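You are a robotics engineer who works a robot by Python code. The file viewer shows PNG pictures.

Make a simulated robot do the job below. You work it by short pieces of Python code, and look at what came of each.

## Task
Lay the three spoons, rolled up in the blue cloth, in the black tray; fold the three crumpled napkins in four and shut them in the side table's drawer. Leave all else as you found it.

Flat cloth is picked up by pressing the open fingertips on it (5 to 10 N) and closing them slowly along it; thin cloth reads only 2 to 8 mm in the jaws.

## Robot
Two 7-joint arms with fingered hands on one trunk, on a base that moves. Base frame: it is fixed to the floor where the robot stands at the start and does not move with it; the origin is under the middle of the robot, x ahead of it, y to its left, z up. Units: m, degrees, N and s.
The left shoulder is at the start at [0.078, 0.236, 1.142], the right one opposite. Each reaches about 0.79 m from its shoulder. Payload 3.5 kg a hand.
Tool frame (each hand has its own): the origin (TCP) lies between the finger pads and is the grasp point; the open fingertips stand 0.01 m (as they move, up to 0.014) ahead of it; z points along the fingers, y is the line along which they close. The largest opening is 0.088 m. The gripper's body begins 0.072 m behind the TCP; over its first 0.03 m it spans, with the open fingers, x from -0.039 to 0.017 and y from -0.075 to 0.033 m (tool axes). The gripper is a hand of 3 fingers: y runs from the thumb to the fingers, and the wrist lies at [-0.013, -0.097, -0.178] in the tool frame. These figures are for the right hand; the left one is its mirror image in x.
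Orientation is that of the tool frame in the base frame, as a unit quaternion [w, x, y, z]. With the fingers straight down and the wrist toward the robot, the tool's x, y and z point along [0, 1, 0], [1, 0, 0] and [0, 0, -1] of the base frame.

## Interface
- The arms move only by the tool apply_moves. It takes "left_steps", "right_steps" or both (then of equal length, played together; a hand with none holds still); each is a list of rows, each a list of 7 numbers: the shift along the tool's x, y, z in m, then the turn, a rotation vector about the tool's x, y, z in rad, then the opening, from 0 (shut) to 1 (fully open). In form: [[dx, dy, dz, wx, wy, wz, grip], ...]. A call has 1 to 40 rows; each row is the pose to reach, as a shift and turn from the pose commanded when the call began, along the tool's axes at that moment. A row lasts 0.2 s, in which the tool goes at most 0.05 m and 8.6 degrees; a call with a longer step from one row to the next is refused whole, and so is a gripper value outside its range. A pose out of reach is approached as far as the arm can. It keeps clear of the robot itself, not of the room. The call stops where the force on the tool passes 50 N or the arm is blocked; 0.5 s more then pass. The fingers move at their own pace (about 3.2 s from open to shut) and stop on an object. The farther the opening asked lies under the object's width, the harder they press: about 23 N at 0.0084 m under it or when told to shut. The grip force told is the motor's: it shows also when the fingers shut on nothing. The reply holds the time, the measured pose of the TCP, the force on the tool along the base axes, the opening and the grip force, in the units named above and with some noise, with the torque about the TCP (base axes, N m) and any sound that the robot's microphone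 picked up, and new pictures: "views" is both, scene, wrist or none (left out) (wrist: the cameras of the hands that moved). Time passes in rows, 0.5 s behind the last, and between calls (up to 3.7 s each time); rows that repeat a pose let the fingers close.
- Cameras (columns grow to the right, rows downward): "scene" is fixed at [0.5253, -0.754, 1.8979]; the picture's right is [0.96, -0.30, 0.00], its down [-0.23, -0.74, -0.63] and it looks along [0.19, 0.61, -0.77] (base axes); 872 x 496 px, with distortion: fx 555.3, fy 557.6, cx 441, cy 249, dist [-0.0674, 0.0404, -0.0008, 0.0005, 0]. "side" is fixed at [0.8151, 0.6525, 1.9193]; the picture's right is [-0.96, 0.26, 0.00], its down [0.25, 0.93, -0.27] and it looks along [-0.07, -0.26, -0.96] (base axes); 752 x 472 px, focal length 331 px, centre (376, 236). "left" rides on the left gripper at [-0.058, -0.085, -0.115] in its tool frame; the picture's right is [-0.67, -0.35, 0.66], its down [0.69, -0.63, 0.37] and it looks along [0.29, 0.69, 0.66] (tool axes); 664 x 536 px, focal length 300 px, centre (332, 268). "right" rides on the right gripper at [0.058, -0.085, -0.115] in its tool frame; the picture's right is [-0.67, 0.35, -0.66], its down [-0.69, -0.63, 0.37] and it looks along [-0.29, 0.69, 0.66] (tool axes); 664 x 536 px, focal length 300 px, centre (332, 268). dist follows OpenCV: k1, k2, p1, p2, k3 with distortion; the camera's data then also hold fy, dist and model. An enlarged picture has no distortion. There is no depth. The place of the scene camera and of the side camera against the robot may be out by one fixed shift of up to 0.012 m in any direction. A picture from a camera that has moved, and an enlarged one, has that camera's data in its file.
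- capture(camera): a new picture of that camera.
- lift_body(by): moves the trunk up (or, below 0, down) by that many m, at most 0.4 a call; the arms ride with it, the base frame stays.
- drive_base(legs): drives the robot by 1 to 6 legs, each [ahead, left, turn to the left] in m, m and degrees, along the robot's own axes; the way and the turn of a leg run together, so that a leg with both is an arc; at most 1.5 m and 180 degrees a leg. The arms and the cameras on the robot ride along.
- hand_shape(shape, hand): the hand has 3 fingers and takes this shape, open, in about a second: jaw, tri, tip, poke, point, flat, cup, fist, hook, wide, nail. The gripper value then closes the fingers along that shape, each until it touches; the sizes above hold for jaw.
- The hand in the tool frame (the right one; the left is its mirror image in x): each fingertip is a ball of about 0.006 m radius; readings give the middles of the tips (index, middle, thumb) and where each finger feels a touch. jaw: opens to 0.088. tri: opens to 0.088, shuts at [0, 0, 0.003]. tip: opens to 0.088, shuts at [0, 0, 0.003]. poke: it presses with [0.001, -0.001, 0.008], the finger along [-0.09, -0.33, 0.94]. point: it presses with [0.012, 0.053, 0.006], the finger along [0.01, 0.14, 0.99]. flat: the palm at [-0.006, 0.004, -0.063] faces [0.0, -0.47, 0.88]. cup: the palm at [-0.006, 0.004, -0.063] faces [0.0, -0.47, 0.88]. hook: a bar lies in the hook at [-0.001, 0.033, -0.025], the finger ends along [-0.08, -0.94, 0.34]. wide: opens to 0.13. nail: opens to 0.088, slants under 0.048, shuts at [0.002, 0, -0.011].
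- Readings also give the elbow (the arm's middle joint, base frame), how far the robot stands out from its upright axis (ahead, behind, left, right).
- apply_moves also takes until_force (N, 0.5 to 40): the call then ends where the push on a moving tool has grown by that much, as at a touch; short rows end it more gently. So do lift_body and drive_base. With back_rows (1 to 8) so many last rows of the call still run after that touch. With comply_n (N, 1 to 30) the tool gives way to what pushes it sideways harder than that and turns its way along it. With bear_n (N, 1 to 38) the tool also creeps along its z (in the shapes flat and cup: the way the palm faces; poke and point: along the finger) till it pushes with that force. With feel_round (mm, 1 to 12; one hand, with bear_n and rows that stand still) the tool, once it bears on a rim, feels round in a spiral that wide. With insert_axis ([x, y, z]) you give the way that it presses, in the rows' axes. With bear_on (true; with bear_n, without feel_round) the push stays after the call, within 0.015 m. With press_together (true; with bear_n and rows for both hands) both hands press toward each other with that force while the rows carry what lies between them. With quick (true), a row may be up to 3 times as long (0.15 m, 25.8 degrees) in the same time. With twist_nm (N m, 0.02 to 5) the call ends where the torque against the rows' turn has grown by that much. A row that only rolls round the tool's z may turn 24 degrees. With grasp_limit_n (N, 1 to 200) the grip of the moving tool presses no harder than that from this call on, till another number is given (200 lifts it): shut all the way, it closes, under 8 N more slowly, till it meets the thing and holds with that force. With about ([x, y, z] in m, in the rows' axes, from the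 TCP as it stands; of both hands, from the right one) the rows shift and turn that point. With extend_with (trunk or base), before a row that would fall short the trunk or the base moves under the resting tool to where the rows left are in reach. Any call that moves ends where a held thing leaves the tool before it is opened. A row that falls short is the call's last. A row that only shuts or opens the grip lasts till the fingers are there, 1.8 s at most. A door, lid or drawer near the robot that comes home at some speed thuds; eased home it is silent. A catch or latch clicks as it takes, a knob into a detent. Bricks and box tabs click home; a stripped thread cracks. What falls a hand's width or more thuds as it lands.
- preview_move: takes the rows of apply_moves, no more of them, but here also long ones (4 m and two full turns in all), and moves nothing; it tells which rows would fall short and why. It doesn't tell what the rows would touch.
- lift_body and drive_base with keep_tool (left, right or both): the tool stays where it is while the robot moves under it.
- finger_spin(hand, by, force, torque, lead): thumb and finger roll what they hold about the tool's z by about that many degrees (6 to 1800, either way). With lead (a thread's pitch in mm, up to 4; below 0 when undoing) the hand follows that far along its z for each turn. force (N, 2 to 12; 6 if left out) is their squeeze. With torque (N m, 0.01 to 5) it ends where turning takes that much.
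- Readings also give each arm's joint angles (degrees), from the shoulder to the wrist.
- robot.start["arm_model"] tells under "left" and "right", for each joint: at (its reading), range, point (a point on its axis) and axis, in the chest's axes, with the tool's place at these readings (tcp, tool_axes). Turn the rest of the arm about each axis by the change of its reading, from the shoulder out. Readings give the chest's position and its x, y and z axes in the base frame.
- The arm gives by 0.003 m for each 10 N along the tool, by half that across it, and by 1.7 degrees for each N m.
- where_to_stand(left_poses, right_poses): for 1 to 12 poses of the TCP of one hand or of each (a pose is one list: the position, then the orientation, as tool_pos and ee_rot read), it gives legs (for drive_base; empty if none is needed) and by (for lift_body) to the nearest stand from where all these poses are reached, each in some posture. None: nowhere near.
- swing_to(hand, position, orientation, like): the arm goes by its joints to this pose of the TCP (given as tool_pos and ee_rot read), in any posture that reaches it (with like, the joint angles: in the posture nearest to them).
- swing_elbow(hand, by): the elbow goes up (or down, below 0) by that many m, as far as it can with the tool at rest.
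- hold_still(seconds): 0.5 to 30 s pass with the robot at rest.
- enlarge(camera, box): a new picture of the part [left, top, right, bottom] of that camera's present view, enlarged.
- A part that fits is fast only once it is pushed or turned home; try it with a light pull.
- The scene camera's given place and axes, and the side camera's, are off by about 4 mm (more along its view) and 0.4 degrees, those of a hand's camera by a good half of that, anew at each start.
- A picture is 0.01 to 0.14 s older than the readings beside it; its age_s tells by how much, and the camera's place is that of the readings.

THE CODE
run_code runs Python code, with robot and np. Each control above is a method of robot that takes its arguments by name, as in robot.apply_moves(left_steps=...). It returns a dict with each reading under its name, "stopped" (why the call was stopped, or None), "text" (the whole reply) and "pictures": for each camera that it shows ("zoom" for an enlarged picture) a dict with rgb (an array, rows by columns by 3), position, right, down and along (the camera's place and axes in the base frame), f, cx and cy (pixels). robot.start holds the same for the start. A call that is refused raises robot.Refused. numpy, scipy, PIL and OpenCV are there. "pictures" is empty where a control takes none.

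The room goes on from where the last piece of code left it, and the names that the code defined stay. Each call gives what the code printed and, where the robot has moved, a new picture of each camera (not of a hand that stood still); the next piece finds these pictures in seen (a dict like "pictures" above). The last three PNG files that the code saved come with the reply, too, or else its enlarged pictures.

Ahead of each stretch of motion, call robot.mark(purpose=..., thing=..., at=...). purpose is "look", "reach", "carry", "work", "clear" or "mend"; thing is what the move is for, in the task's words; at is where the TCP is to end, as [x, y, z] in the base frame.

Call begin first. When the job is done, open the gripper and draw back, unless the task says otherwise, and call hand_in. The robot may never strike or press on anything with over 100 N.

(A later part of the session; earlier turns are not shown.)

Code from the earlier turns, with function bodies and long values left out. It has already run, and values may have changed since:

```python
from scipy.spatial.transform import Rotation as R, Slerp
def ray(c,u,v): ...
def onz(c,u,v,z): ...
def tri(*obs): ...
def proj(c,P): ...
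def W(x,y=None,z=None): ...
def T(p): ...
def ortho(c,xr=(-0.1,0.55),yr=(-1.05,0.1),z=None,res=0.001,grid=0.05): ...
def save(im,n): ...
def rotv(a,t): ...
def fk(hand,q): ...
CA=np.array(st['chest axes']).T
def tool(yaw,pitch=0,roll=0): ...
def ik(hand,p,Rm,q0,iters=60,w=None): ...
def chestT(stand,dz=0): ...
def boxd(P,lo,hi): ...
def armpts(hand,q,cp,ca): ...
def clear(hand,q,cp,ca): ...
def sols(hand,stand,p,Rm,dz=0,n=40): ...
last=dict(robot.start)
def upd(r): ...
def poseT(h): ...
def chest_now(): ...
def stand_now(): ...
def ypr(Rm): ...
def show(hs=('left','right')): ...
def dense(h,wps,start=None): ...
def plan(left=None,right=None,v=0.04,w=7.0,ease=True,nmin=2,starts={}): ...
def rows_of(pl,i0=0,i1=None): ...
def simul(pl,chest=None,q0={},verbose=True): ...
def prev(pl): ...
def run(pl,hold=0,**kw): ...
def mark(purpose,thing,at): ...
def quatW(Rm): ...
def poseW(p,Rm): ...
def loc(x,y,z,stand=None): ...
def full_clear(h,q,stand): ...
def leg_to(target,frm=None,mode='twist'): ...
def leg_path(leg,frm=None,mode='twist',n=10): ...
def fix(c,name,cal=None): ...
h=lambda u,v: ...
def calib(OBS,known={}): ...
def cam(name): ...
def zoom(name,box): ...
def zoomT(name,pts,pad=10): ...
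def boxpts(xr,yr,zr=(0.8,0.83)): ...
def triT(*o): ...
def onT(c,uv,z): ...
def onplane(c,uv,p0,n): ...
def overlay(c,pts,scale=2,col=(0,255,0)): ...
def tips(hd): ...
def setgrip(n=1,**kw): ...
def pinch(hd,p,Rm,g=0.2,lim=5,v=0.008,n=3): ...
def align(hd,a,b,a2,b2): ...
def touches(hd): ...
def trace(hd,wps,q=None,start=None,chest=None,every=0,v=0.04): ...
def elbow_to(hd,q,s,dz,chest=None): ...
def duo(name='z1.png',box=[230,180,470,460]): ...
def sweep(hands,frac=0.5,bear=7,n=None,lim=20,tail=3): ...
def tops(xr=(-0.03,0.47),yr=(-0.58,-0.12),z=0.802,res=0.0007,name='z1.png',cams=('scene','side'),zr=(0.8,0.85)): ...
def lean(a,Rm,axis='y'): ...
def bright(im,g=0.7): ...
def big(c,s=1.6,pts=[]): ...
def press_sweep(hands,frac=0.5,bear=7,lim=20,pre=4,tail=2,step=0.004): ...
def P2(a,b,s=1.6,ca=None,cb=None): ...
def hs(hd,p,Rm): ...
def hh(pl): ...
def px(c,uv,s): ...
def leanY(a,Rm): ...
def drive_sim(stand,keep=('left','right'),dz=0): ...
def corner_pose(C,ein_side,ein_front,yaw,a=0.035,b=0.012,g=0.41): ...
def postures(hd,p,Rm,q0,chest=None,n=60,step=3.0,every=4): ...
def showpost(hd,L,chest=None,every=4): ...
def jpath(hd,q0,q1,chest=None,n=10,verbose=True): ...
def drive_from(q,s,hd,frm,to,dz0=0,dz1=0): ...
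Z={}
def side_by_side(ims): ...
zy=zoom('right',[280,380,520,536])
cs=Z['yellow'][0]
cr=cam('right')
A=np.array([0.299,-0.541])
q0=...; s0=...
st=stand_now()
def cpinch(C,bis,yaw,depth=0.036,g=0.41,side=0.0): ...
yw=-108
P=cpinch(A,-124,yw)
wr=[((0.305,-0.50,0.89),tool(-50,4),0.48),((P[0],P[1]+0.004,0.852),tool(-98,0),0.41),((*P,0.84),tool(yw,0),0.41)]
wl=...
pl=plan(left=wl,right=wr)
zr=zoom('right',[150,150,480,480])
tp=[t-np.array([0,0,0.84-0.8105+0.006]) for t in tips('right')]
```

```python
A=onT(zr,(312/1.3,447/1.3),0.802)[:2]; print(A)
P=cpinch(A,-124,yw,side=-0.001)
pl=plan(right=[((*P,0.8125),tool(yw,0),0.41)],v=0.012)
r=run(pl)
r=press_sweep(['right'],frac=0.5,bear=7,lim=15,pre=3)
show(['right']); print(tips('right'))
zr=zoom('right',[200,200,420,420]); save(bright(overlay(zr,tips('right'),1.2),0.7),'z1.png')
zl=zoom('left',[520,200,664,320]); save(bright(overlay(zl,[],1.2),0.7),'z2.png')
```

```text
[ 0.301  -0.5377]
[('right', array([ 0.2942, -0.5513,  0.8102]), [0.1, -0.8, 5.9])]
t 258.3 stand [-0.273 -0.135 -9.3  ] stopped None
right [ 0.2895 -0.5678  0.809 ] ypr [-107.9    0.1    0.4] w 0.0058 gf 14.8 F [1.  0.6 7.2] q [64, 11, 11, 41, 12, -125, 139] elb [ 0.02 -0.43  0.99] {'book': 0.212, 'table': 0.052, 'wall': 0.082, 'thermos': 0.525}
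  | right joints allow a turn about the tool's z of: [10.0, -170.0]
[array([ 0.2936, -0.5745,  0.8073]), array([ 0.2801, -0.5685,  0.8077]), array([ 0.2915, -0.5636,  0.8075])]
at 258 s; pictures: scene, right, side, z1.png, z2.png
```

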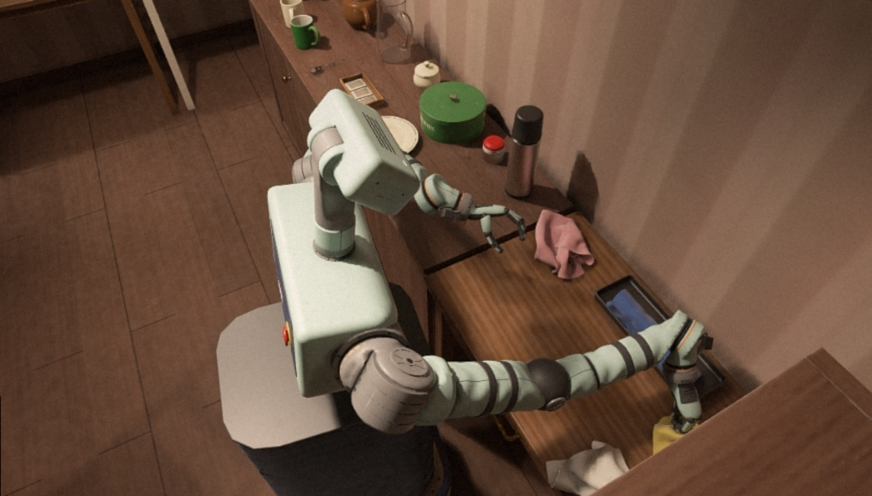

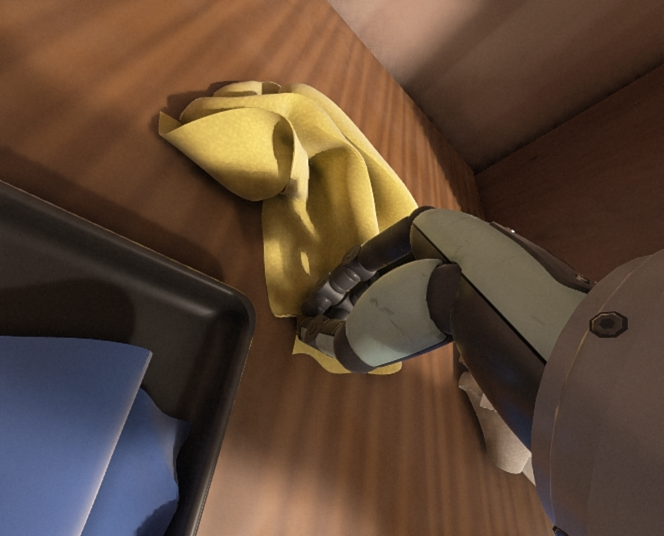

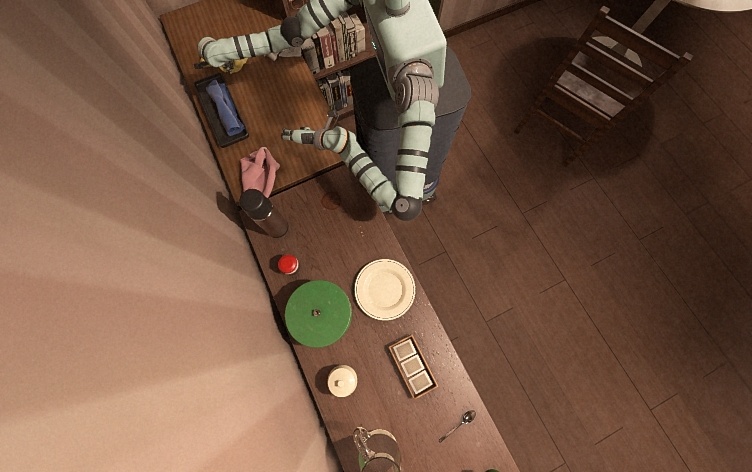

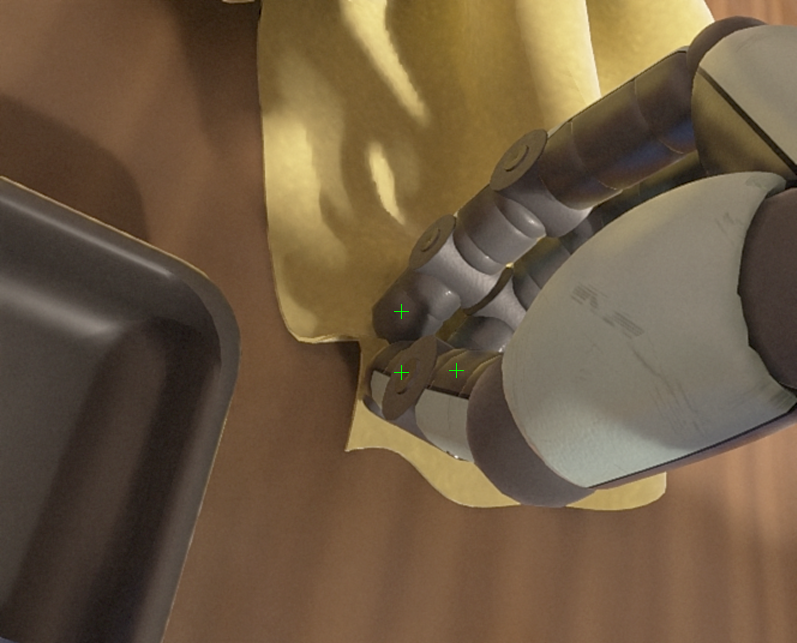

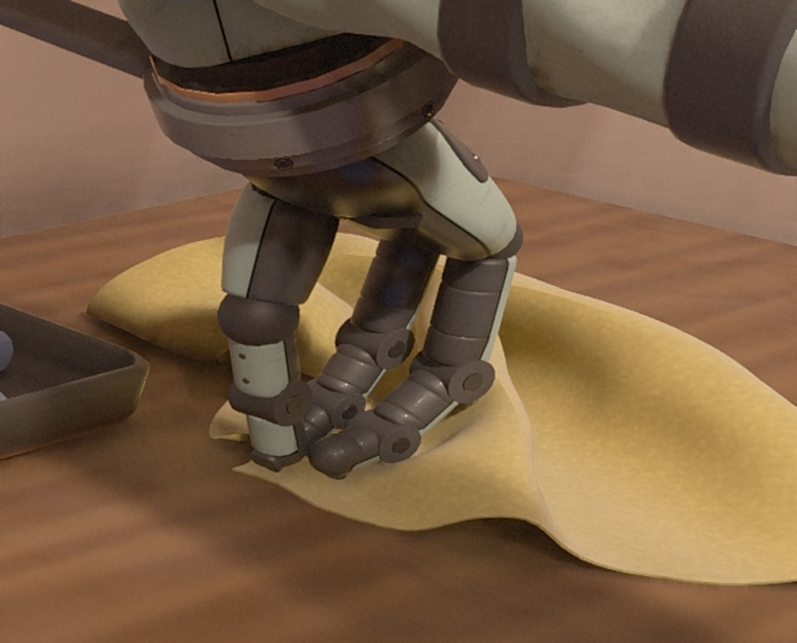

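```python
p,Rm=poseT('right')
pl=plan(right=[(p+[0,0,0.012],Rm,0),(p+[-0.008,0.008,0.06],tool(-100,0),0)],v=[0.005,0.018])
mark('carry','yellow napkin',(0.19,-0.35,1.0))
r=run(pl); show(['right'])
zr=zoom('right',[200,200,420,420]); save(bright(overlay(zr,tips('right'),1.2),0.7),'z1.png')
zl=zoom('left',[520,180,664,320]); save(bright(overlay(zl,[],1.2),0.7),'z2.png')
```

```text
STOPPED stopped in row 6 (right hand): the held thing left the tool; the commanded pose is now the measured one
t 259.7 stand [-0.273 -0.135 -9.3  ] stopped stopped in row 6 (right hand): the held thing left the tool; the commanded pose is now the measured one
right [ 0.2848 -0.5655  0.8396] ypr [-103.7   -0.     0.1] w 0.0 gf 7.1 F [ 0.9 -1.2 -3.7] q [62, 10, 13, 53, 12, -133, 134] elb [ 0.01 -0.43  0.97] {'book': 0.215, 'table': 0.083, 'wall': 0.092, 'thermos': 0.524}
  | right joints allow a turn about the tool's z of: [20.0, -170.0]
  | stopped in row 6 (right hand): the held thing left the tool; the commanded pose is now the measured one
at 260 s; pictures: scene, right, side, z1.png, z2.png
```

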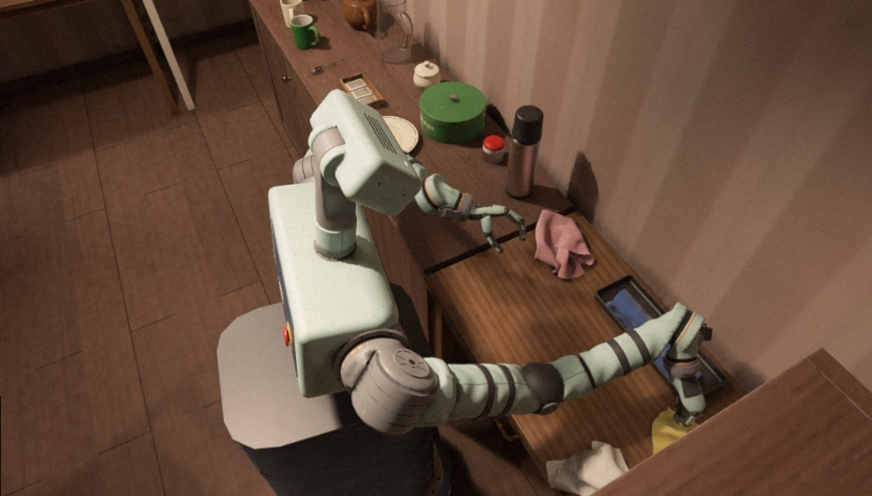

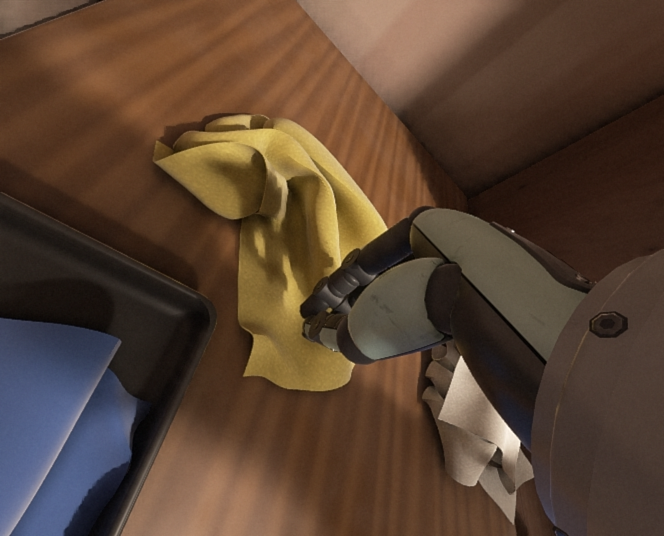

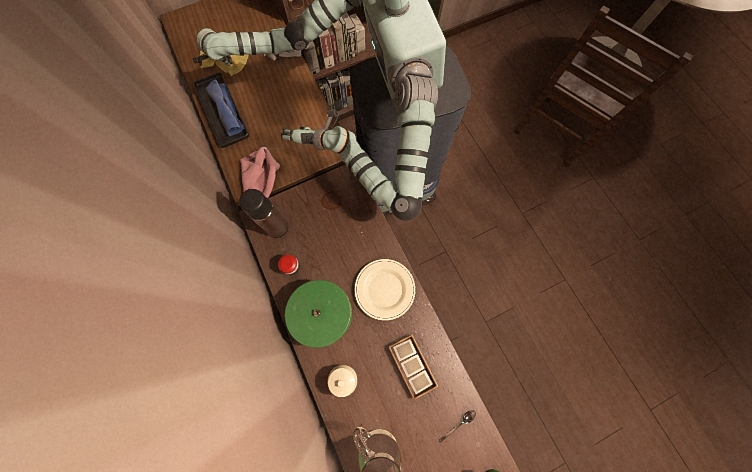

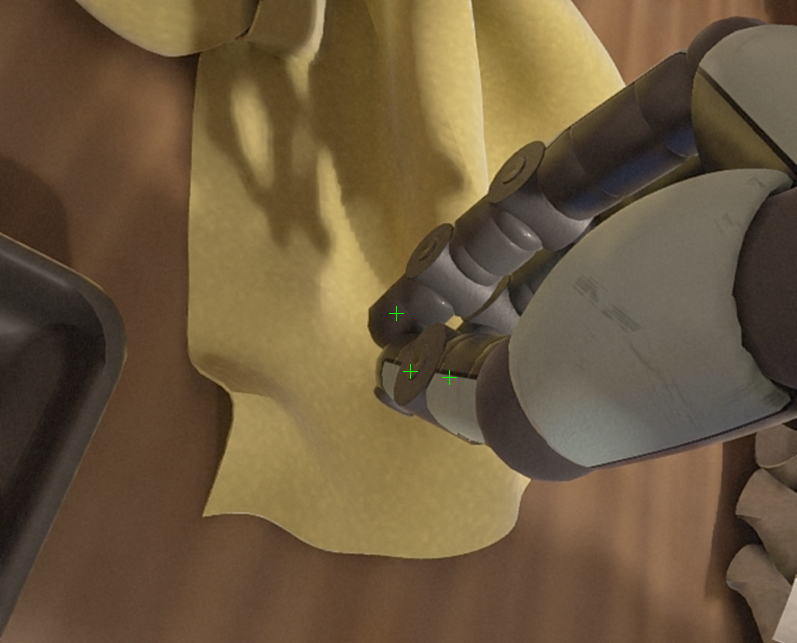

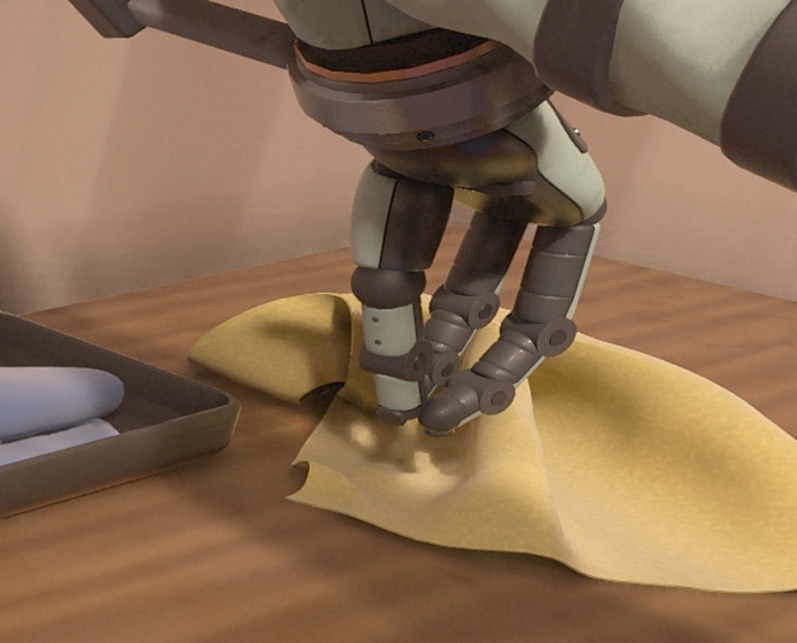

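```python
tip=triT(px(zr,(204,516),1.2),px(zl,(288,497),1.2)); print(tip, onT(zr,(204/1.2,516/1.2),0.802))
print('pleat',triT(px(zr,(232,392),1.2),px(zl,(308,463),1.2)))
print('pleat foot',triT(px(zr,(190,357),1.2),px(zl,(292,464),1.2)))
zr2=zoom('right',[140,100,480,440]); save(ortho(zr2,(0.22,0.34),(-0.64,-0.52),z=0.802,res=0.0002,grid=0.02),'z1.png')
```

```text
(array([ 0.296 , -0.5378,  0.8019]), [0.0002, 0.0002]) [ 0.2962 -0.5376  0.802 ]
pleat (array([ 0.3023, -0.5573,  0.8084]), [0.0003, 0.0003])
pleat foot (array([ 0.3099, -0.5623,  0.8033]), [0.0002, 0.0002])
at 260 s; pictures: z1.png
```

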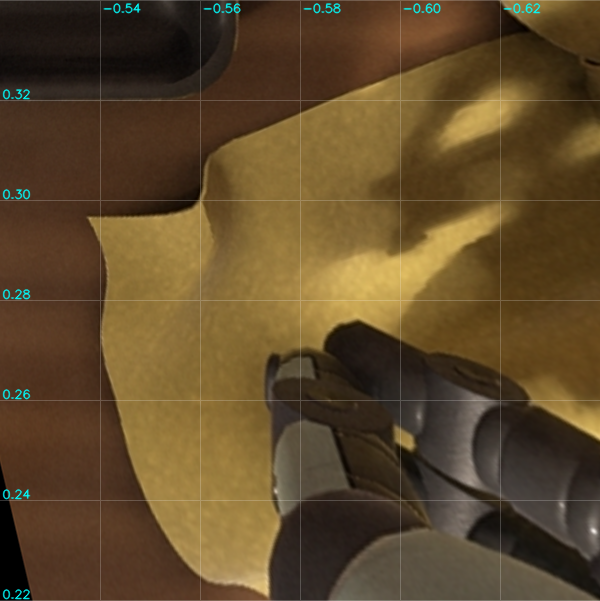

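```python
yw=-80; P=np.array([0.2895,-0.5615])
mark('mend','yellow napkin',(*P,0.811))
pl=plan(right=[((*P,0.835),tool(yw,0),0.52),((*P,0.8125),tool(yw,0),0.52)],v=[0.001,0.011],w=5); print(len(pl['right'][0])); simul(pl)
r=run(pl)
r=press_sweep(['right'],frac=0.5,bear=8,lim=15,pre=3)
show(['right']); print(tips('right'))
zr=zoom('right',[200,200,420,420]); save(bright(overlay(zr,tips('right'),1.2),0.7),'z1.png')
zl=zoom('left',[520,200,664,320]); save(bright(overlay(zl,[],1.2),0.7),'z2.png')
```

```text
13
right rows 12 bad [] {'book': 0.181, 'table': 0.053, 'wall': 0.089, 'thermos': 0.524} q end [  52.   15.    1.   64.   19. -118.  112.] elb [-0.02 -0.45  0.94] max dq 3.0
[('right', array([ 0.2892, -0.5619,  0.8098]), [-1.0, -0.9, 9.5])]
t 266.5 stand [-0.273 -0.135 -9.3  ] stopped None
right [ 0.2942 -0.5831  0.8084] ypr [-80.1   0.3   0.3] w 0.0097 gf 15.4 F [-0.7  2.   7.2] q [53, 17, 2, 61, 17, -114, 109] elb [-0.02 -0.46  0.94] {'book': 0.173, 'table': 0.052, 'wall': 0.117, 'thermos': 0.549}
  | right_touch: [-, -, [0.0035, -0.0072, 0.0077]]
  | right joints allow a turn about the tool's z of: [30.0, -130.0]
[array([ 0.3001, -0.5879,  0.8075]), array([ 0.2858, -0.5922,  0.8071]), array([ 0.2924, -0.5774,  0.8089])]
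at 266 s; pictures: scene, right, side, z1.png, z2.png
```

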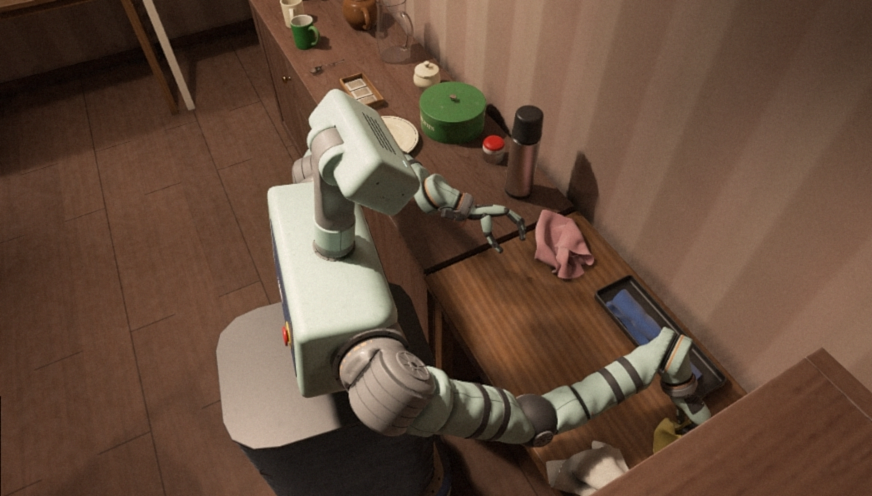

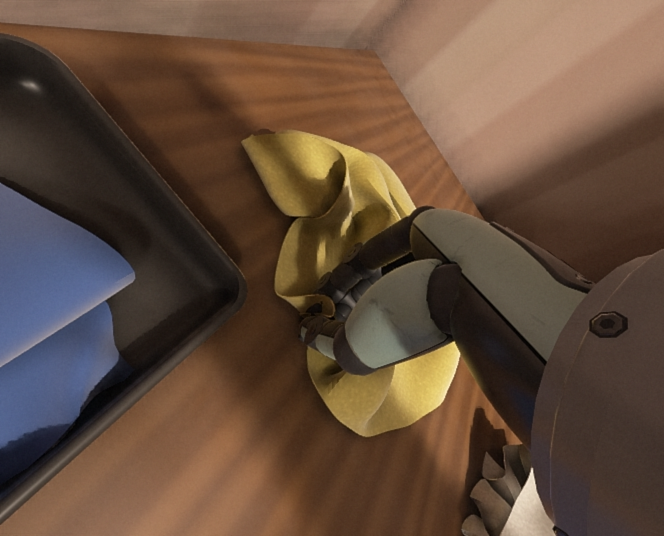

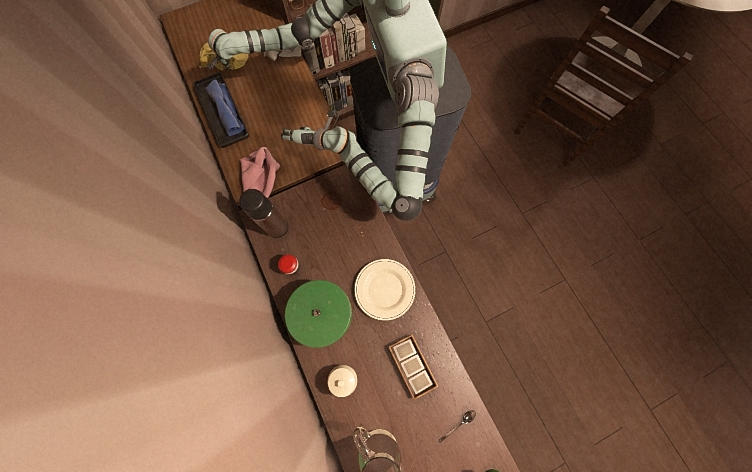

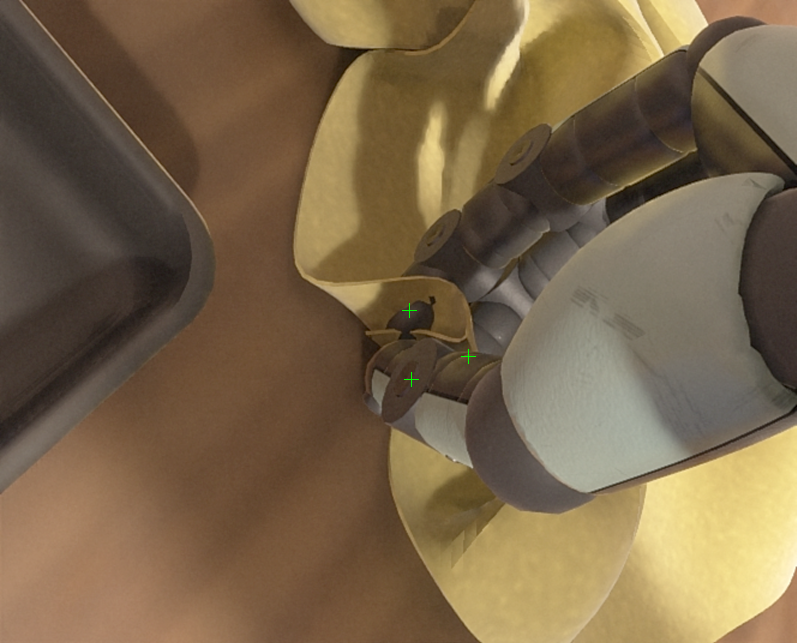

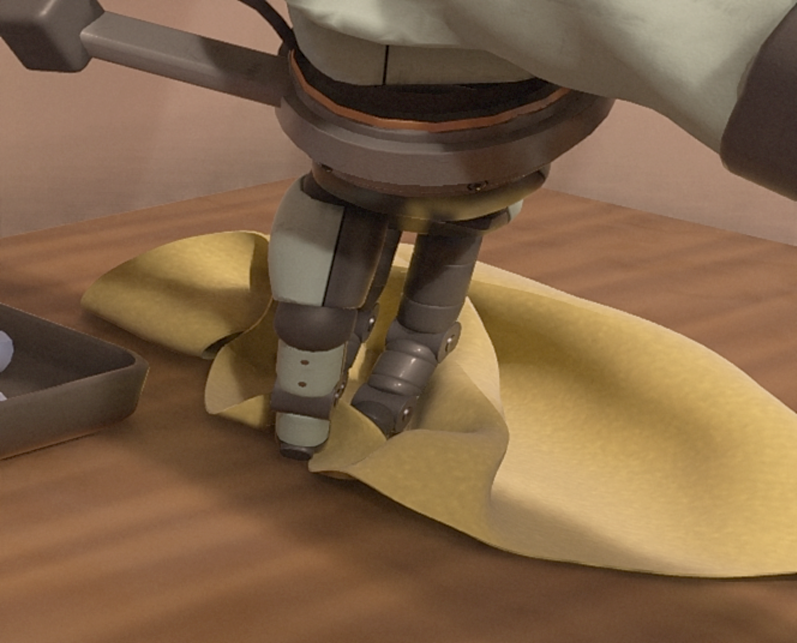

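```python
p,Rm=poseT('right')
wr=[(p+[0,0,0.012],Rm,0),(p+[-0.015,0.005,0.07],tool(-76,2),0),((0.235,-0.50,0.96),tool(-45,8),0),((0.19,-0.38,1.02),tool(5,15),0)]
pl=plan(right=wr,v=[0.006,0.02,0.035,0.04]); hh(pl); simul(pl)
mark('carry','yellow napkin',(0.19,-0.38,1.17))
r=run(pl); show(['right'])
```

```text
hand-hand 0.26 lowest body {'right': 0.819}
right rows 19 bad [] {'book': 0.172, 'table': 0.048, 'wall': 0.114, 'thermos': 0.483} q end [  44.    5.    7.  130.   69. -146.   59.] elb [-0.05 -0.41  0.9 ] max dq 8.0
t 270.9 stand [-0.273 -0.135 -9.3  ] stopped None
right [ 0.1897 -0.3817  1.0168] ypr [ 5.2 14.7  0.5] w 0.0058 gf 14.5 F [-0.4 -2.2 -2.7] q [43, 12, 3, 131, 74, -143, 65] elb [-0.06 -0.45  0.9 ] {'book': 0.186, 'table': 0.056, 'wall': 0.3, 'thermos': 0.499}
  | right joints allow a turn about the tool's z of: [60.0, -140.0]
at 271 s; pictures: scene, right, side
```

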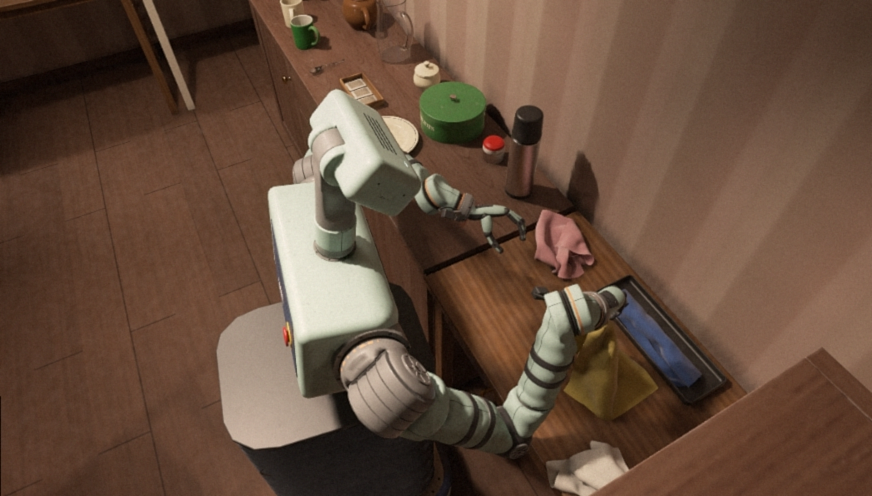

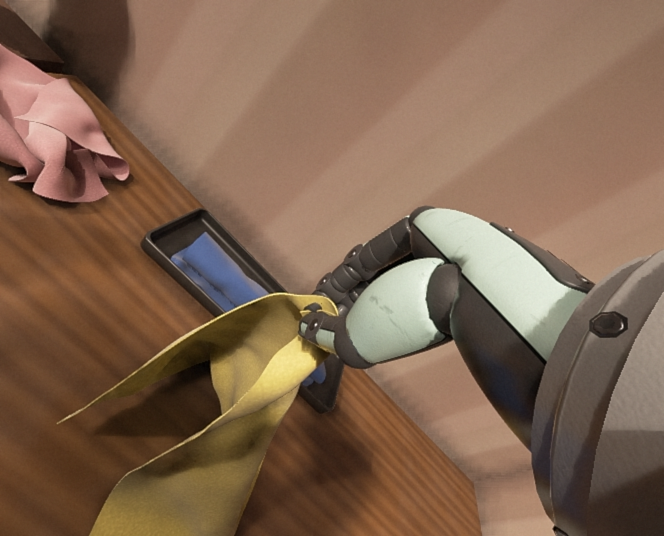

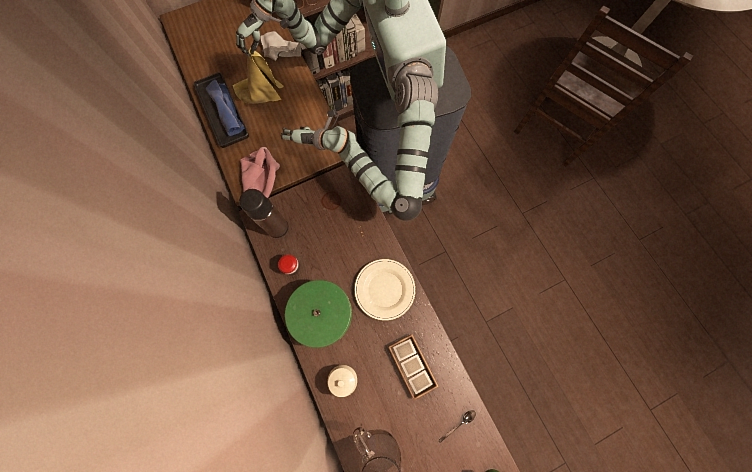

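```python
bx=boxpts((0.08,0.30),(-0.55,-0.27),(0.8,1.02))
zc2=zoomT('scene',bx,pad=3); zs2=zoomT('side',bx,pad=3); zl=zoom('left',[380,60,664,420]); zr=zoom('right',[0,220,390,536])
save(side_by_side([bright(zc2['rgb'],0.7),bright(zs2['rgb'],0.7)]),'z1.png')
save(side_by_side([bright(zl['rgb'],0.7),bright(zr['rgb'],0.7)]),'z2.png')
print(zc2['rgb'].shape,zs2['rgb'].shape,zl['rgb'].shape)
```

```text
(500, 872, 3) (472, 752, 3) (536, 664, 3)
at 272 s; pictures: z1.png, z2.png
```

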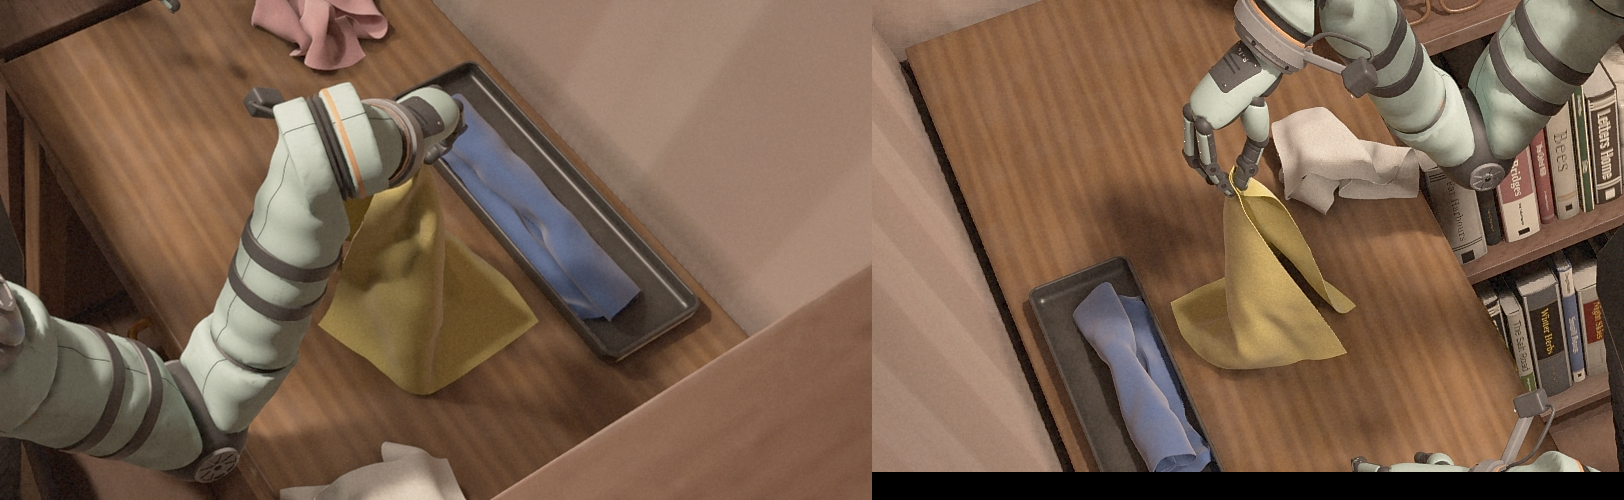

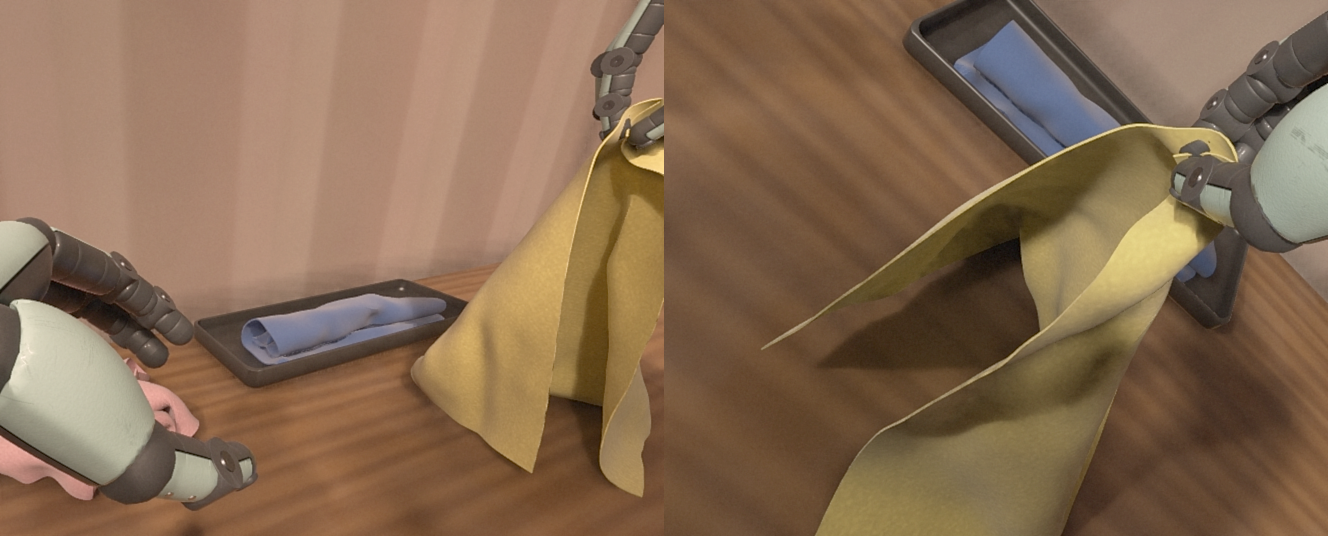

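```python
D,e=triT((zl,532,472),(zr,761-664,349),(zs2,1347-872,353)); print('D',D.round(4),e)
B,e=triT((zl,642,496),(zs2,1355-872,305),(zc2,319,323)); print('B',B.round(4),e)
C,e=triT((zs2,1170-872,303),(zc2,538,322)); print('C',C.round(4),e)
pR=poseT('right')[0]; print('A-D',np.linalg.norm(pR-D),'A-B',np.linalg.norm(pR-B),'A-C',np.linalg.norm(pR-C))
def curve3(c1,pts1,c2,poly2):
    """points along an edge in c1, matched to a polyline of the same edge in c2"""
    out=[]; poly2=np.array(poly2,float); t=np.linspace(0,len(poly2)-1,40*len(poly2)); pp=np.c_[np.interp(t,range(len(poly2)),poly2[:,0]),np.interp(t,range(len(poly2)),poly2[:,1])]
    for a in pts1:
        best=min((triT((c1,*a),(c2,*b)) for b in pp),key=lambda x:x[1][0]); out.append(best[0])
    return np.array(out)
print(curve3(zl,[(540,430),(548,390),(560,300),(578,220)],zs2,[(475,353),(440,305),(400,255),(372,215)]).round(3))
print(curve3(zl,[(500,452),(470,425),(440,405),(415,378)],zs2,[(475,353),(440,360),(400,366),(360,369),(335,362),(318,345)]).round(3))
```

```text
D [ 0.1563 -0.3328  0.8212] [0.0004, 0.0003, 0.0004]
B [ 0.1241 -0.4021  0.8021] [0.0003, 0.0005, 0.0003]
C [ 0.3056 -0.497   0.7996] [0.0013, 0.0013]
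A-D 0.20437900127658265 A-B 0.22538895357560979 A-C 0.2718344074424992
[[ 0.162 -0.336  0.849]
 [ 0.167 -0.339  0.874]
 [ 0.178 -0.339  0.928]
 [ 0.189 -0.353  0.97 ]]
[[ 0.18  -0.344  0.814]
 [ 0.203 -0.344  0.82 ]
 [ 0.241 -0.369  0.805]
 [ 0.27  -0.374  0.813]]
at 272 s; pictures: none, as the robot has not moved
```

```python
def scan(hd,poses,st,dz,q0):
    ch=chestT(st,dz); out=[]
    for p_,Rm in poses:
        L=postures(hd,p_,Rm,q0,ch,n=40,step=4)
        if not L: out.append('X'); continue
        good=[]
        for q in L:
            c,pts=clear(hd,q,*ch); et=float((boxd(np.array([pts[3],(pts[3]+pts[5])/2]),[0,-1,0.66],[0.47,2,0.80])-0.055).min())
            if c['book']>0.04 and et>0.03 and abs(q[5])<150 and q[1]>8: good.append(q)
        out.append('%d/%d J4=%d'%(len(good),len(L),L[0][3]))
    return out
PRs=[((0.19,-0.36,1.11),tool(-45,10)),((0.03,-0.455,1.07),tool(45,5)),((0.16,-0.455,0.925),tool(45,0)),((0.045,-0.455,0.825),tool(45,0))]
PLs=[((0.18,-0.28,0.91),R.from_euler('z',35,degrees=True).as_matrix()@leanY(65,tool(0,0))),((0.03,-0.265,1.07),tool(-30,5)),((0.16,-0.265,0.925),tool(-30,5)),((0.045,-0.265,0.825),tool(-30,10))]
for st in [(-0.273,-0.135,-9),(-0.33,-0.15,-10),(-0.37,-0.17,-10),(-0.37,-0.2,-10)]:
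    for dz in (0,0.06,0.12):
        print(st,dz,'R',scan('right',PRs,st,dz,[40,25,0,110,80,-120,40]),'L',scan('left',PLs,st,dz,[60,25,-60,110,50,-100,90]))
```

```text
(-0.273, -0.135, -9) 0 R ['34/34 J4=117', '0/51 J4=135', '13/53 J4=112', '18/56 J4=128'] L ['0/24 J4=111', '37/42 J4=127', '47/64 J4=112', '28/60 J4=119']
(-0.273, -0.135, -9) 0.06 R ['33/33 J4=121', '2/54 J4=138', '17/56 J4=110', '16/62 J4=122'] L ['2/24 J4=103', '37/42 J4=129', '44/65 J4=109', '32/60 J4=112']
(-0.273, -0.135, -9) 0.12 R ['0/53 J4=119', '10/54 J4=138', '16/67 J4=106', '17/61 J4=113'] L ['0/23 J4=93', '37/41 J4=129', '40/63 J4=103', '29/60 J4=102']
(-0.33, -0.15, -10) 0 R ['36/41 J4=101', '0/53 J4=126', '15/56 J4=99', '15/57 J4=119'] L ['8/26 J4=107', '40/45 J4=125', '50/65 J4=106', '42/61 J4=118']
(-0.33, -0.15, -10) 0.06 R ['0/52 J4=103', '4/53 J4=129', '16/72 J4=98', '14/61 J4=113'] L ['7/25 J4=100', '39/43 J4=128', '51/66 J4=103', '40/61 J4=110']
(-0.33, -0.15, -10) 0.12 R ['0/58 J4=104', '9/54 J4=129', '16/69 J4=93', '15/61 J4=104'] L ['5/24 J4=90', '40/46 J4=127', '47/67 J4=97', '38/61 J4=101']
(-0.37, -0.17, -10) 0 R ['0/54 J4=88', '0/52 J4=121', '14/79 J4=92', '11/62 J4=113'] L ['11/27 J4=105', '42/46 J4=124', '52/67 J4=102', '47/63 J4=116']
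(-0.37, -0.17, -10) 0.06 R ['0/58 J4=91', '3/52 J4=123', '15/72 J4=89', '12/61 J4=107'] L ['10/28 J4=97', '42/47 J4=126', '53/68 J4=99', '46/62 J4=109']
(-0.37, -0.17, -10) 0.12 R ['0/57 J4=92', '9/54 J4=123', '15/71 J4=83', '13/61 J4=98'] L ['7/26 J4=87', '48/67 J4=125', '53/68 J4=93', '43/62 J4=99']
(-0.37, -0.2, -10) 0 R ['0/51 J4=85', '0/52 J4=123', '11/69 J4=93', '8/60 J4=115'] L ['14/30 J4=109', '42/47 J4=129', '54/69 J4=106', '49/64 J4=121']
(-0.37, -0.2, -10) 0.06 R ['0/55 J4=88', '1/52 J4=126', '10/65 J4=90', '9/59 J4=108'] L ['13/29 J4=102', '43/47 J4=131', '55/69 J4=103', '48/64 J4=113']
(-0.37, -0.2, -10) 0.12 R ['0/54 J4=89', '6/53 J4=126', '11/64 J4=85', '10/58 J4=99'] L ['11/31 J4=92', '47/70 J4=130', '55/70 J4=98', '48/64 J4=104']
at 272 s; pictures: none, as the robot has not moved
```

```python
def Rz(a): return R.from_euler('z',a,degrees=True).as_matrix()
def ride(s,frm,to,dz=0):
    Rr=Rz(to[2]-frm[2]); p=Rr@(s[0]-[frm[0],frm[1],0])+[to[0],to[1],dz]; return p,Rr@s[1]
st0=stand_now()
for st,dz in (((-0.36,-0.135,-5),0.06),((-0.36,-0.135,-5),0.1),((-0.34,-0.135,-5),0.06)):
    print('==',st,dz); ch=chestT(st,dz)
    sR=ride(poseT('right'),st0,st,dz); sL=ride(poseT('left'),st0,st,dz); print(sR[0].round(3),sL[0].round(3))
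    q,s=trace('right',[((0.17,-0.25,1.11),tool(-60,10),0)],None,sR,ch)
    q,s=trace('right',[((0.06,-0.275,1.08),tool(10,12),0)],q,s,ch)
    q,s=trace('right',[((0.03,-0.275,1.05),tool(20,10),0),((0.16,-0.275,0.925),tool(45,0),0)],q,s,ch)
    q,s=trace('right',[((0.045,-0.275,0.825),tool(70,0),0)],q,s,ch)
    q,s=trace('left',[((0.17,-0.13,0.93),Rz(20)@leanY(65,tool(0,0)),0.4),((0.18,-0.19,0.91),Rz(20)@leanY(65,tool(0,0)),0.4)],None,sL,ch)
    q,s=trace('left',[((0.06,-0.075,1.08),tool(-10,12),0)],q,s,ch)
    q,s=trace('left',[((0.03,-0.075,1.05),tool(-10,10),0),((0.16,-0.075,0.925),tool(-25,5),0)],q,s,ch)
    q,s=trace('left',[((0.045,-0.075,0.825),tool(-40,15),0)],q,s,ch)
```

```text
== (-0.36, -0.135, -5) 0.06
[ 0.12  -0.346  1.077] [ 0.079 -0.067  0.999]
right book 0.204 elbow-table 0.145 bad 2 q [  69.  -21.    3.   88.    5. -162.  115.] elb [-0.08 -0.24  1.06]
right book 0.257 elbow-table 0.163 bad 7 q [  42.  -21.    2.  141.   53. -162.   54.] elb [-0.15 -0.26  0.96]
right book 0.171 elbow-table 0.144 bad 4 q [  40.    1.    3.  100.   67. -122.   12.] elb [-0.14 -0.37  0.94]
right book 0.249 elbow-table 0.131 bad 0 q [  18.    2.   -2.  109.   79. -123.  -13.] elb [-0.24 -0.39  0.9 ]
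left book 0.532 elbow-table 0.11 bad 0 q [ 34.  26. -46. 104.   2. -51. 138.] elb [-0.11  0.18  0.95]
left book 0.532 elbow-table 0.11 bad 2 q [  72.   48.  -46.  142.  100. -146.  141.] elb [0.01 0.22 1.14]
left book 0.545 elbow-table 0.13 bad 5 q [ 40.  33. -32. 115.  56. -98.  64.] elb [-0.08  0.21  0.98]
left book 0.584 elbow-table 0.144 bad 0 q [ 15.  40. -41. 126.  27. -60.  44.] elb [-0.2   0.27  0.95]
== (-0.36, -0.135, -5) 0.1
[ 0.12  -0.346  1.117] [ 0.079 -0.067  1.039]
right book 0.204 elbow-table 0.178 bad 1 q [  63.  -21.   -3.   88.    9. -162.  120.] elb [-0.09 -0.24  1.07]
right book 0.257 elbow-table 0.18 bad 2 q [  34.   -4.  -10.  141.   62. -154.   68.] elb [-0.17 -0.34  0.97]
right book 0.224 elbow-table 0.177 bad 3 q [  36.    8.   -6.   97.   66. -108.    9.] elb [-0.15 -0.41  0.98]
right book 0.204 elbow-table 0.15 bad 0 q [  17.   11.  -11.  103.   76. -104.  -20.] elb [-0.25 -0.43  0.94]
left book 0.532 elbow-table 0.125 bad 0 q [ 30.  23. -45.  98.  -5. -43. 136.] elb [-0.13  0.17  0.97]
left book 0.532 elbow-table 0.125 bad 2 q [  59.   41.  -44.  142.   88. -150.  134.] elb [-0.02  0.21  1.11]
left book 0.547 elbow-table 0.169 bad 5 q [ 44.  41. -44. 112.  50. -84.  68.] elb [-0.07  0.24  1.05]
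left book 0.584 elbow-table 0.167 bad 0 q [ 21.  45. -53. 119.  16. -51.  56.] elb [-0.18  0.28  1.01]
== (-0.34, -0.135, -5) 0.06
[ 0.14  -0.346  1.077] [ 0.099 -0.067  0.999]
right book 0.204 elbow-table 0.134 bad 3 q [  66.  -21.    2.   93.    1. -162.  112.] elb [-0.06 -0.24  1.04]
right book 0.257 elbow-table 0.154 bad 13 q [  41.  -21.    2.  142.   50. -162.   50.] elb [-0.13 -0.26  0.96]
right book 0.145 elbow-table 0.134 bad 5 q [  37.   -2.    4.  106.   68. -127.   14.] elb [-0.13 -0.36  0.93]
right book 0.256 elbow-table 0.128 bad 0 q [  15.   -1.   -2.  113.   79. -126.  -13.] elb [-0.24 -0.37  0.89]
left book 0.532 elbow-table 0.106 bad 0 q [ 31.  26. -46. 108.   1. -54. 139.] elb [-0.11  0.18  0.94]
left book 0.532 elbow-table 0.106 bad 4 q [  70.   44.  -45.  142.  112. -161.  155.] elb [0.03 0.21 1.12]
left book 0.54 elbow-table 0.119 bad 6 q [  38.   33.  -32.  119.   56. -101.   66.] elb [-0.07  0.21  0.98]
left book 0.584 elbow-table 0.135 bad 0 q [ 13.  41. -43. 129.  24. -61.  47.] elb [-0.19  0.27  0.95]
at 272 s; pictures: none, as the robot has not moved
```

```python
for st,dz in (((-0.42,-0.135,-5),0.15),((-0.45,-0.15,-3),0.15),((-0.42,-0.135,-5),0.11)):
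    print('==',st,dz); ch=chestT(st,dz)
    sR=ride(poseT('right'),st0,st,dz); sL=ride(poseT('left'),st0,st,dz); print(sR[0].round(3),sL[0].round(3))
    q,s=trace('right',[((0.12,-0.28,1.13),tool(-50,12),0)],None,sR,ch)
    q,s=trace('right',[((0.05,-0.275,1.08),tool(10,10),0)],q,s,ch)
    q,s=trace('right',[((0.03,-0.275,1.05),tool(20,8),0),((0.16,-0.275,0.925),tool(45,0),0)],q,s,ch)
    q,s=trace('right',[((0.045,-0.275,0.825),tool(70,0),0)],q,s,ch)
    q,s=trace('left',[((0.11,-0.15,0.95),Rz(25)@leanY(65,tool(0,0)),0.4),((0.12,-0.21,0.93),Rz(25)@leanY(65,tool(0,0)),0.4)],None,sL,ch)
    q,s=trace('left',[((0.05,-0.075,1.08),tool(-10,10),0)],q,s,ch)
    q,s=trace('left',[((0.03,-0.075,1.05),tool(-10,10),0),((0.16,-0.075,0.925),tool(-25,5),0)],q,s,ch)
    q,s=trace('left',[((0.045,-0.075,0.825),tool(-40,15),0)],q,s,ch)
```

```text
== (-0.42, -0.135, -5) 0.15
[ 0.06  -0.346  1.167] [ 0.019 -0.067  1.089]
right book 0.204 elbow-table 0.251 bad 0 q [  55.  -10.  -12.   96.   19. -156.  113.] elb [-0.15 -0.3   1.09]
right book 0.174 elbow-table 0.25 bad 0 q [  36.   19.  -21.  128.   56. -123.   70.] elb [-0.21 -0.46  1.04]
right book 0.137 elbow-table 0.236 bad 0 q [ 47.  21. -25.  75.  69. -77.   1.] elb [-0.16 -0.46  1.08]
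right book 0.151 elbow-table 0.187 bad 0 q [ 31.  24. -29.  81.  80. -75. -29.] elb [-0.24 -0.48  1.03]
left book 0.494 elbow-table 0.18 bad 0 q [ 27.  14. -43.  90. -17. -43. 140.] elb [-0.21  0.13  1.  ]
left book 0.494 elbow-table 0.18 bad 0 q [  51.   40.  -43.  132.   65. -125.  108.] elb [-0.1   0.22  1.12]
left book 0.551 elbow-table 0.257 bad 0 q [ 53.  41. -57.  93.  47. -63.  64.] elb [-0.1   0.22  1.13]
left book 0.584 elbow-table 0.196 bad 0 q [ 31.  43. -60. 100.  12. -36.  58.] elb [-0.19  0.26  1.07]
== (-0.45, -0.15, -3) 0.15
[ 0.037 -0.344  1.167] [-0.014 -0.066  1.089]
right book 0.197 elbow-table 0.264 bad 0 q [  59.   -8.  -11.   89.   18. -151.  113.] elb [-0.16 -0.31  1.1 ]
right book 0.169 elbow-table 0.263 bad 0 q [  39.   19.  -20.  123.   54. -120.   69.] elb [-0.22 -0.47  1.05]
right book 0.132 elbow-table 0.243 bad 0 q [ 51.  21. -25.  67.  70. -74.  -2.] elb [-0.17 -0.46  1.09]
right book 0.152 elbow-table 0.19 bad 0 q [ 35.  23. -29.  75.  80. -73. -31.] elb [-0.24 -0.48  1.04]
left book 0.494 elbow-table 0.189 bad 0 q [ 32.  14. -42.  84. -14. -38. 138.] elb [-0.23  0.11  1.01]
left book 0.494 elbow-table 0.189 bad 0 q [  59.   47.  -50.  126.   63. -109.  104.] elb [-0.12  0.23  1.17]
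left book 0.551 elbow-table 0.269 bad 0 q [ 60.  40. -63.  83.  51. -54.  58.] elb [-0.12  0.2   1.15]
left book 0.584 elbow-table 0.205 bad 0 q [ 37.  43. -63.  93.  17. -31.  54.] elb [-0.21  0.24  1.08]
== (-0.42, -0.135, -5) 0.11
[ 0.06  -0.346  1.127] [ 0.019 -0.067  1.049]
right book 0.204 elbow-table 0.219 bad 0 q [  60.  -12.   -8.   96.   22. -162.  113.] elb [-0.14 -0.28  1.07]
right book 0.221 elbow-table 0.219 bad 0 q [  40.   10.  -13.  129.   63. -139.   71.] elb [-0.19 -0.41  1.  ]
right book 0.182 elbow-table 0.212 bad 0 q [ 47.  15. -13.  79.  67. -92.   3.] elb [-0.16 -0.43  1.03]
right book 0.178 elbow-table 0.165 bad 0 q [ 29.  18. -18.  88.  78. -91. -24.] elb [-0.25 -0.46  0.98]
left book 0.494 elbow-table 0.163 bad 0 q [ 31.  17. -45.  97.  -9. -52. 141.] elb [-0.19  0.14  0.97]
left book 0.494 elbow-table 0.163 bad 0 q [  58.   42.  -41.  133.   76. -131.  115.] elb [-0.08  0.22  1.12]
left book 0.551 elbow-table 0.239 bad 0 q [ 53.  42. -51.  97.  52. -71.  63.] elb [-0.09  0.22  1.09]
left book 0.584 elbow-table 0.182 bad 0 q [ 30.  45. -56. 108.  20. -43.  55.] elb [-0.19  0.27  1.03]
at 272 s; pictures: none, as the robot has not moved
```

```python
st=(-0.42,-0.135,-5)
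mark('carry','yellow napkin',(0.12,-0.28,1.13))
r=upd(robot.lift_body(by=0.15,keep_tool='left')); show(); print(last['chest position'],last['chest axes'])
r=upd(robot.drive_base(legs=[leg_to(st)],keep_tool='left')); show(); print(chest_now(),chestT(stand_now(),0.15))
```

```text
t 274.6 stand [-0.273 -0.135 -9.3  ] stopped None
left [ 0.1694 -0.1005  0.9381] ypr [ -3.4  16.9 -50.7] w 0.0436 gf 0.1 F [-0.7 -1.7 -2.5] q [15, 47, -49, 108, -14, -20, 120] elb [-0.1   0.28  1.08] {'book': 0.632, 'table': 0.133, 'wall': 0.309, 'thermos': 0.211}
right [ 0.1892 -0.3826  1.1657] ypr [ 5.1 14.6  0.5] w 0.0058 gf 15.1 F [-0.2 -1.4 -2.2] q [41, 39, -17, 122, 71, -110, 69] elb [-0.11 -0.57  1.13] {'book': 0.071, 'table': 0.286, 'wall': 0.301, 'thermos': 0.533}
[0.4528, -0.1682, 1.2877] [[0.9991, 0.0337, -0.0258], [-0.0337, 0.9994, -0.0001], [0.0258, 0.0009, 0.9997]]
t 279.1 stand [-0.421 -0.14  -4.7  ] stopped None
left [ 0.1677 -0.0991  0.939 ] ypr [ -3.6  17.  -50.7] w 0.0436 gf 0.0 F [-1.3 -1.9 -1.2] q [43, 37, -59, 71, -6, 1, 115] elb [-0.16  0.22  1.12] {'book': 0.633, 'table': 0.134, 'wall': 0.311, 'thermos': 0.212}
right [ 0.0579 -0.3461  1.1666] ypr [ 9.5 14.7  0.6] w 0.0058 gf 15.1 F [-0.6 -1.2 -1.8] q [41, 39, -17, 122, 71, -110, 69] elb [-0.22 -0.55  1.13] {'book': 0.085, 'table': 0.338, 'wall': 0.395, 'thermos': 0.568}
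(array([-0.4444, -0.1354,  1.2876]), array([[ 0.9963,  0.0824,  0.0264],
       [-0.0824,  0.9966, -0.0022],
       [-0.0264,  0.    ,  0.9997]])) (array([-0.3981, -0.1415,  1.2852]), array([[ 0.9842,  0.0819,  0.1571],
       [-0.0807,  0.9966, -0.014 ],
       [-0.1577,  0.0011,  0.9875]]))
at 280 s; pictures: scene, right, side
```

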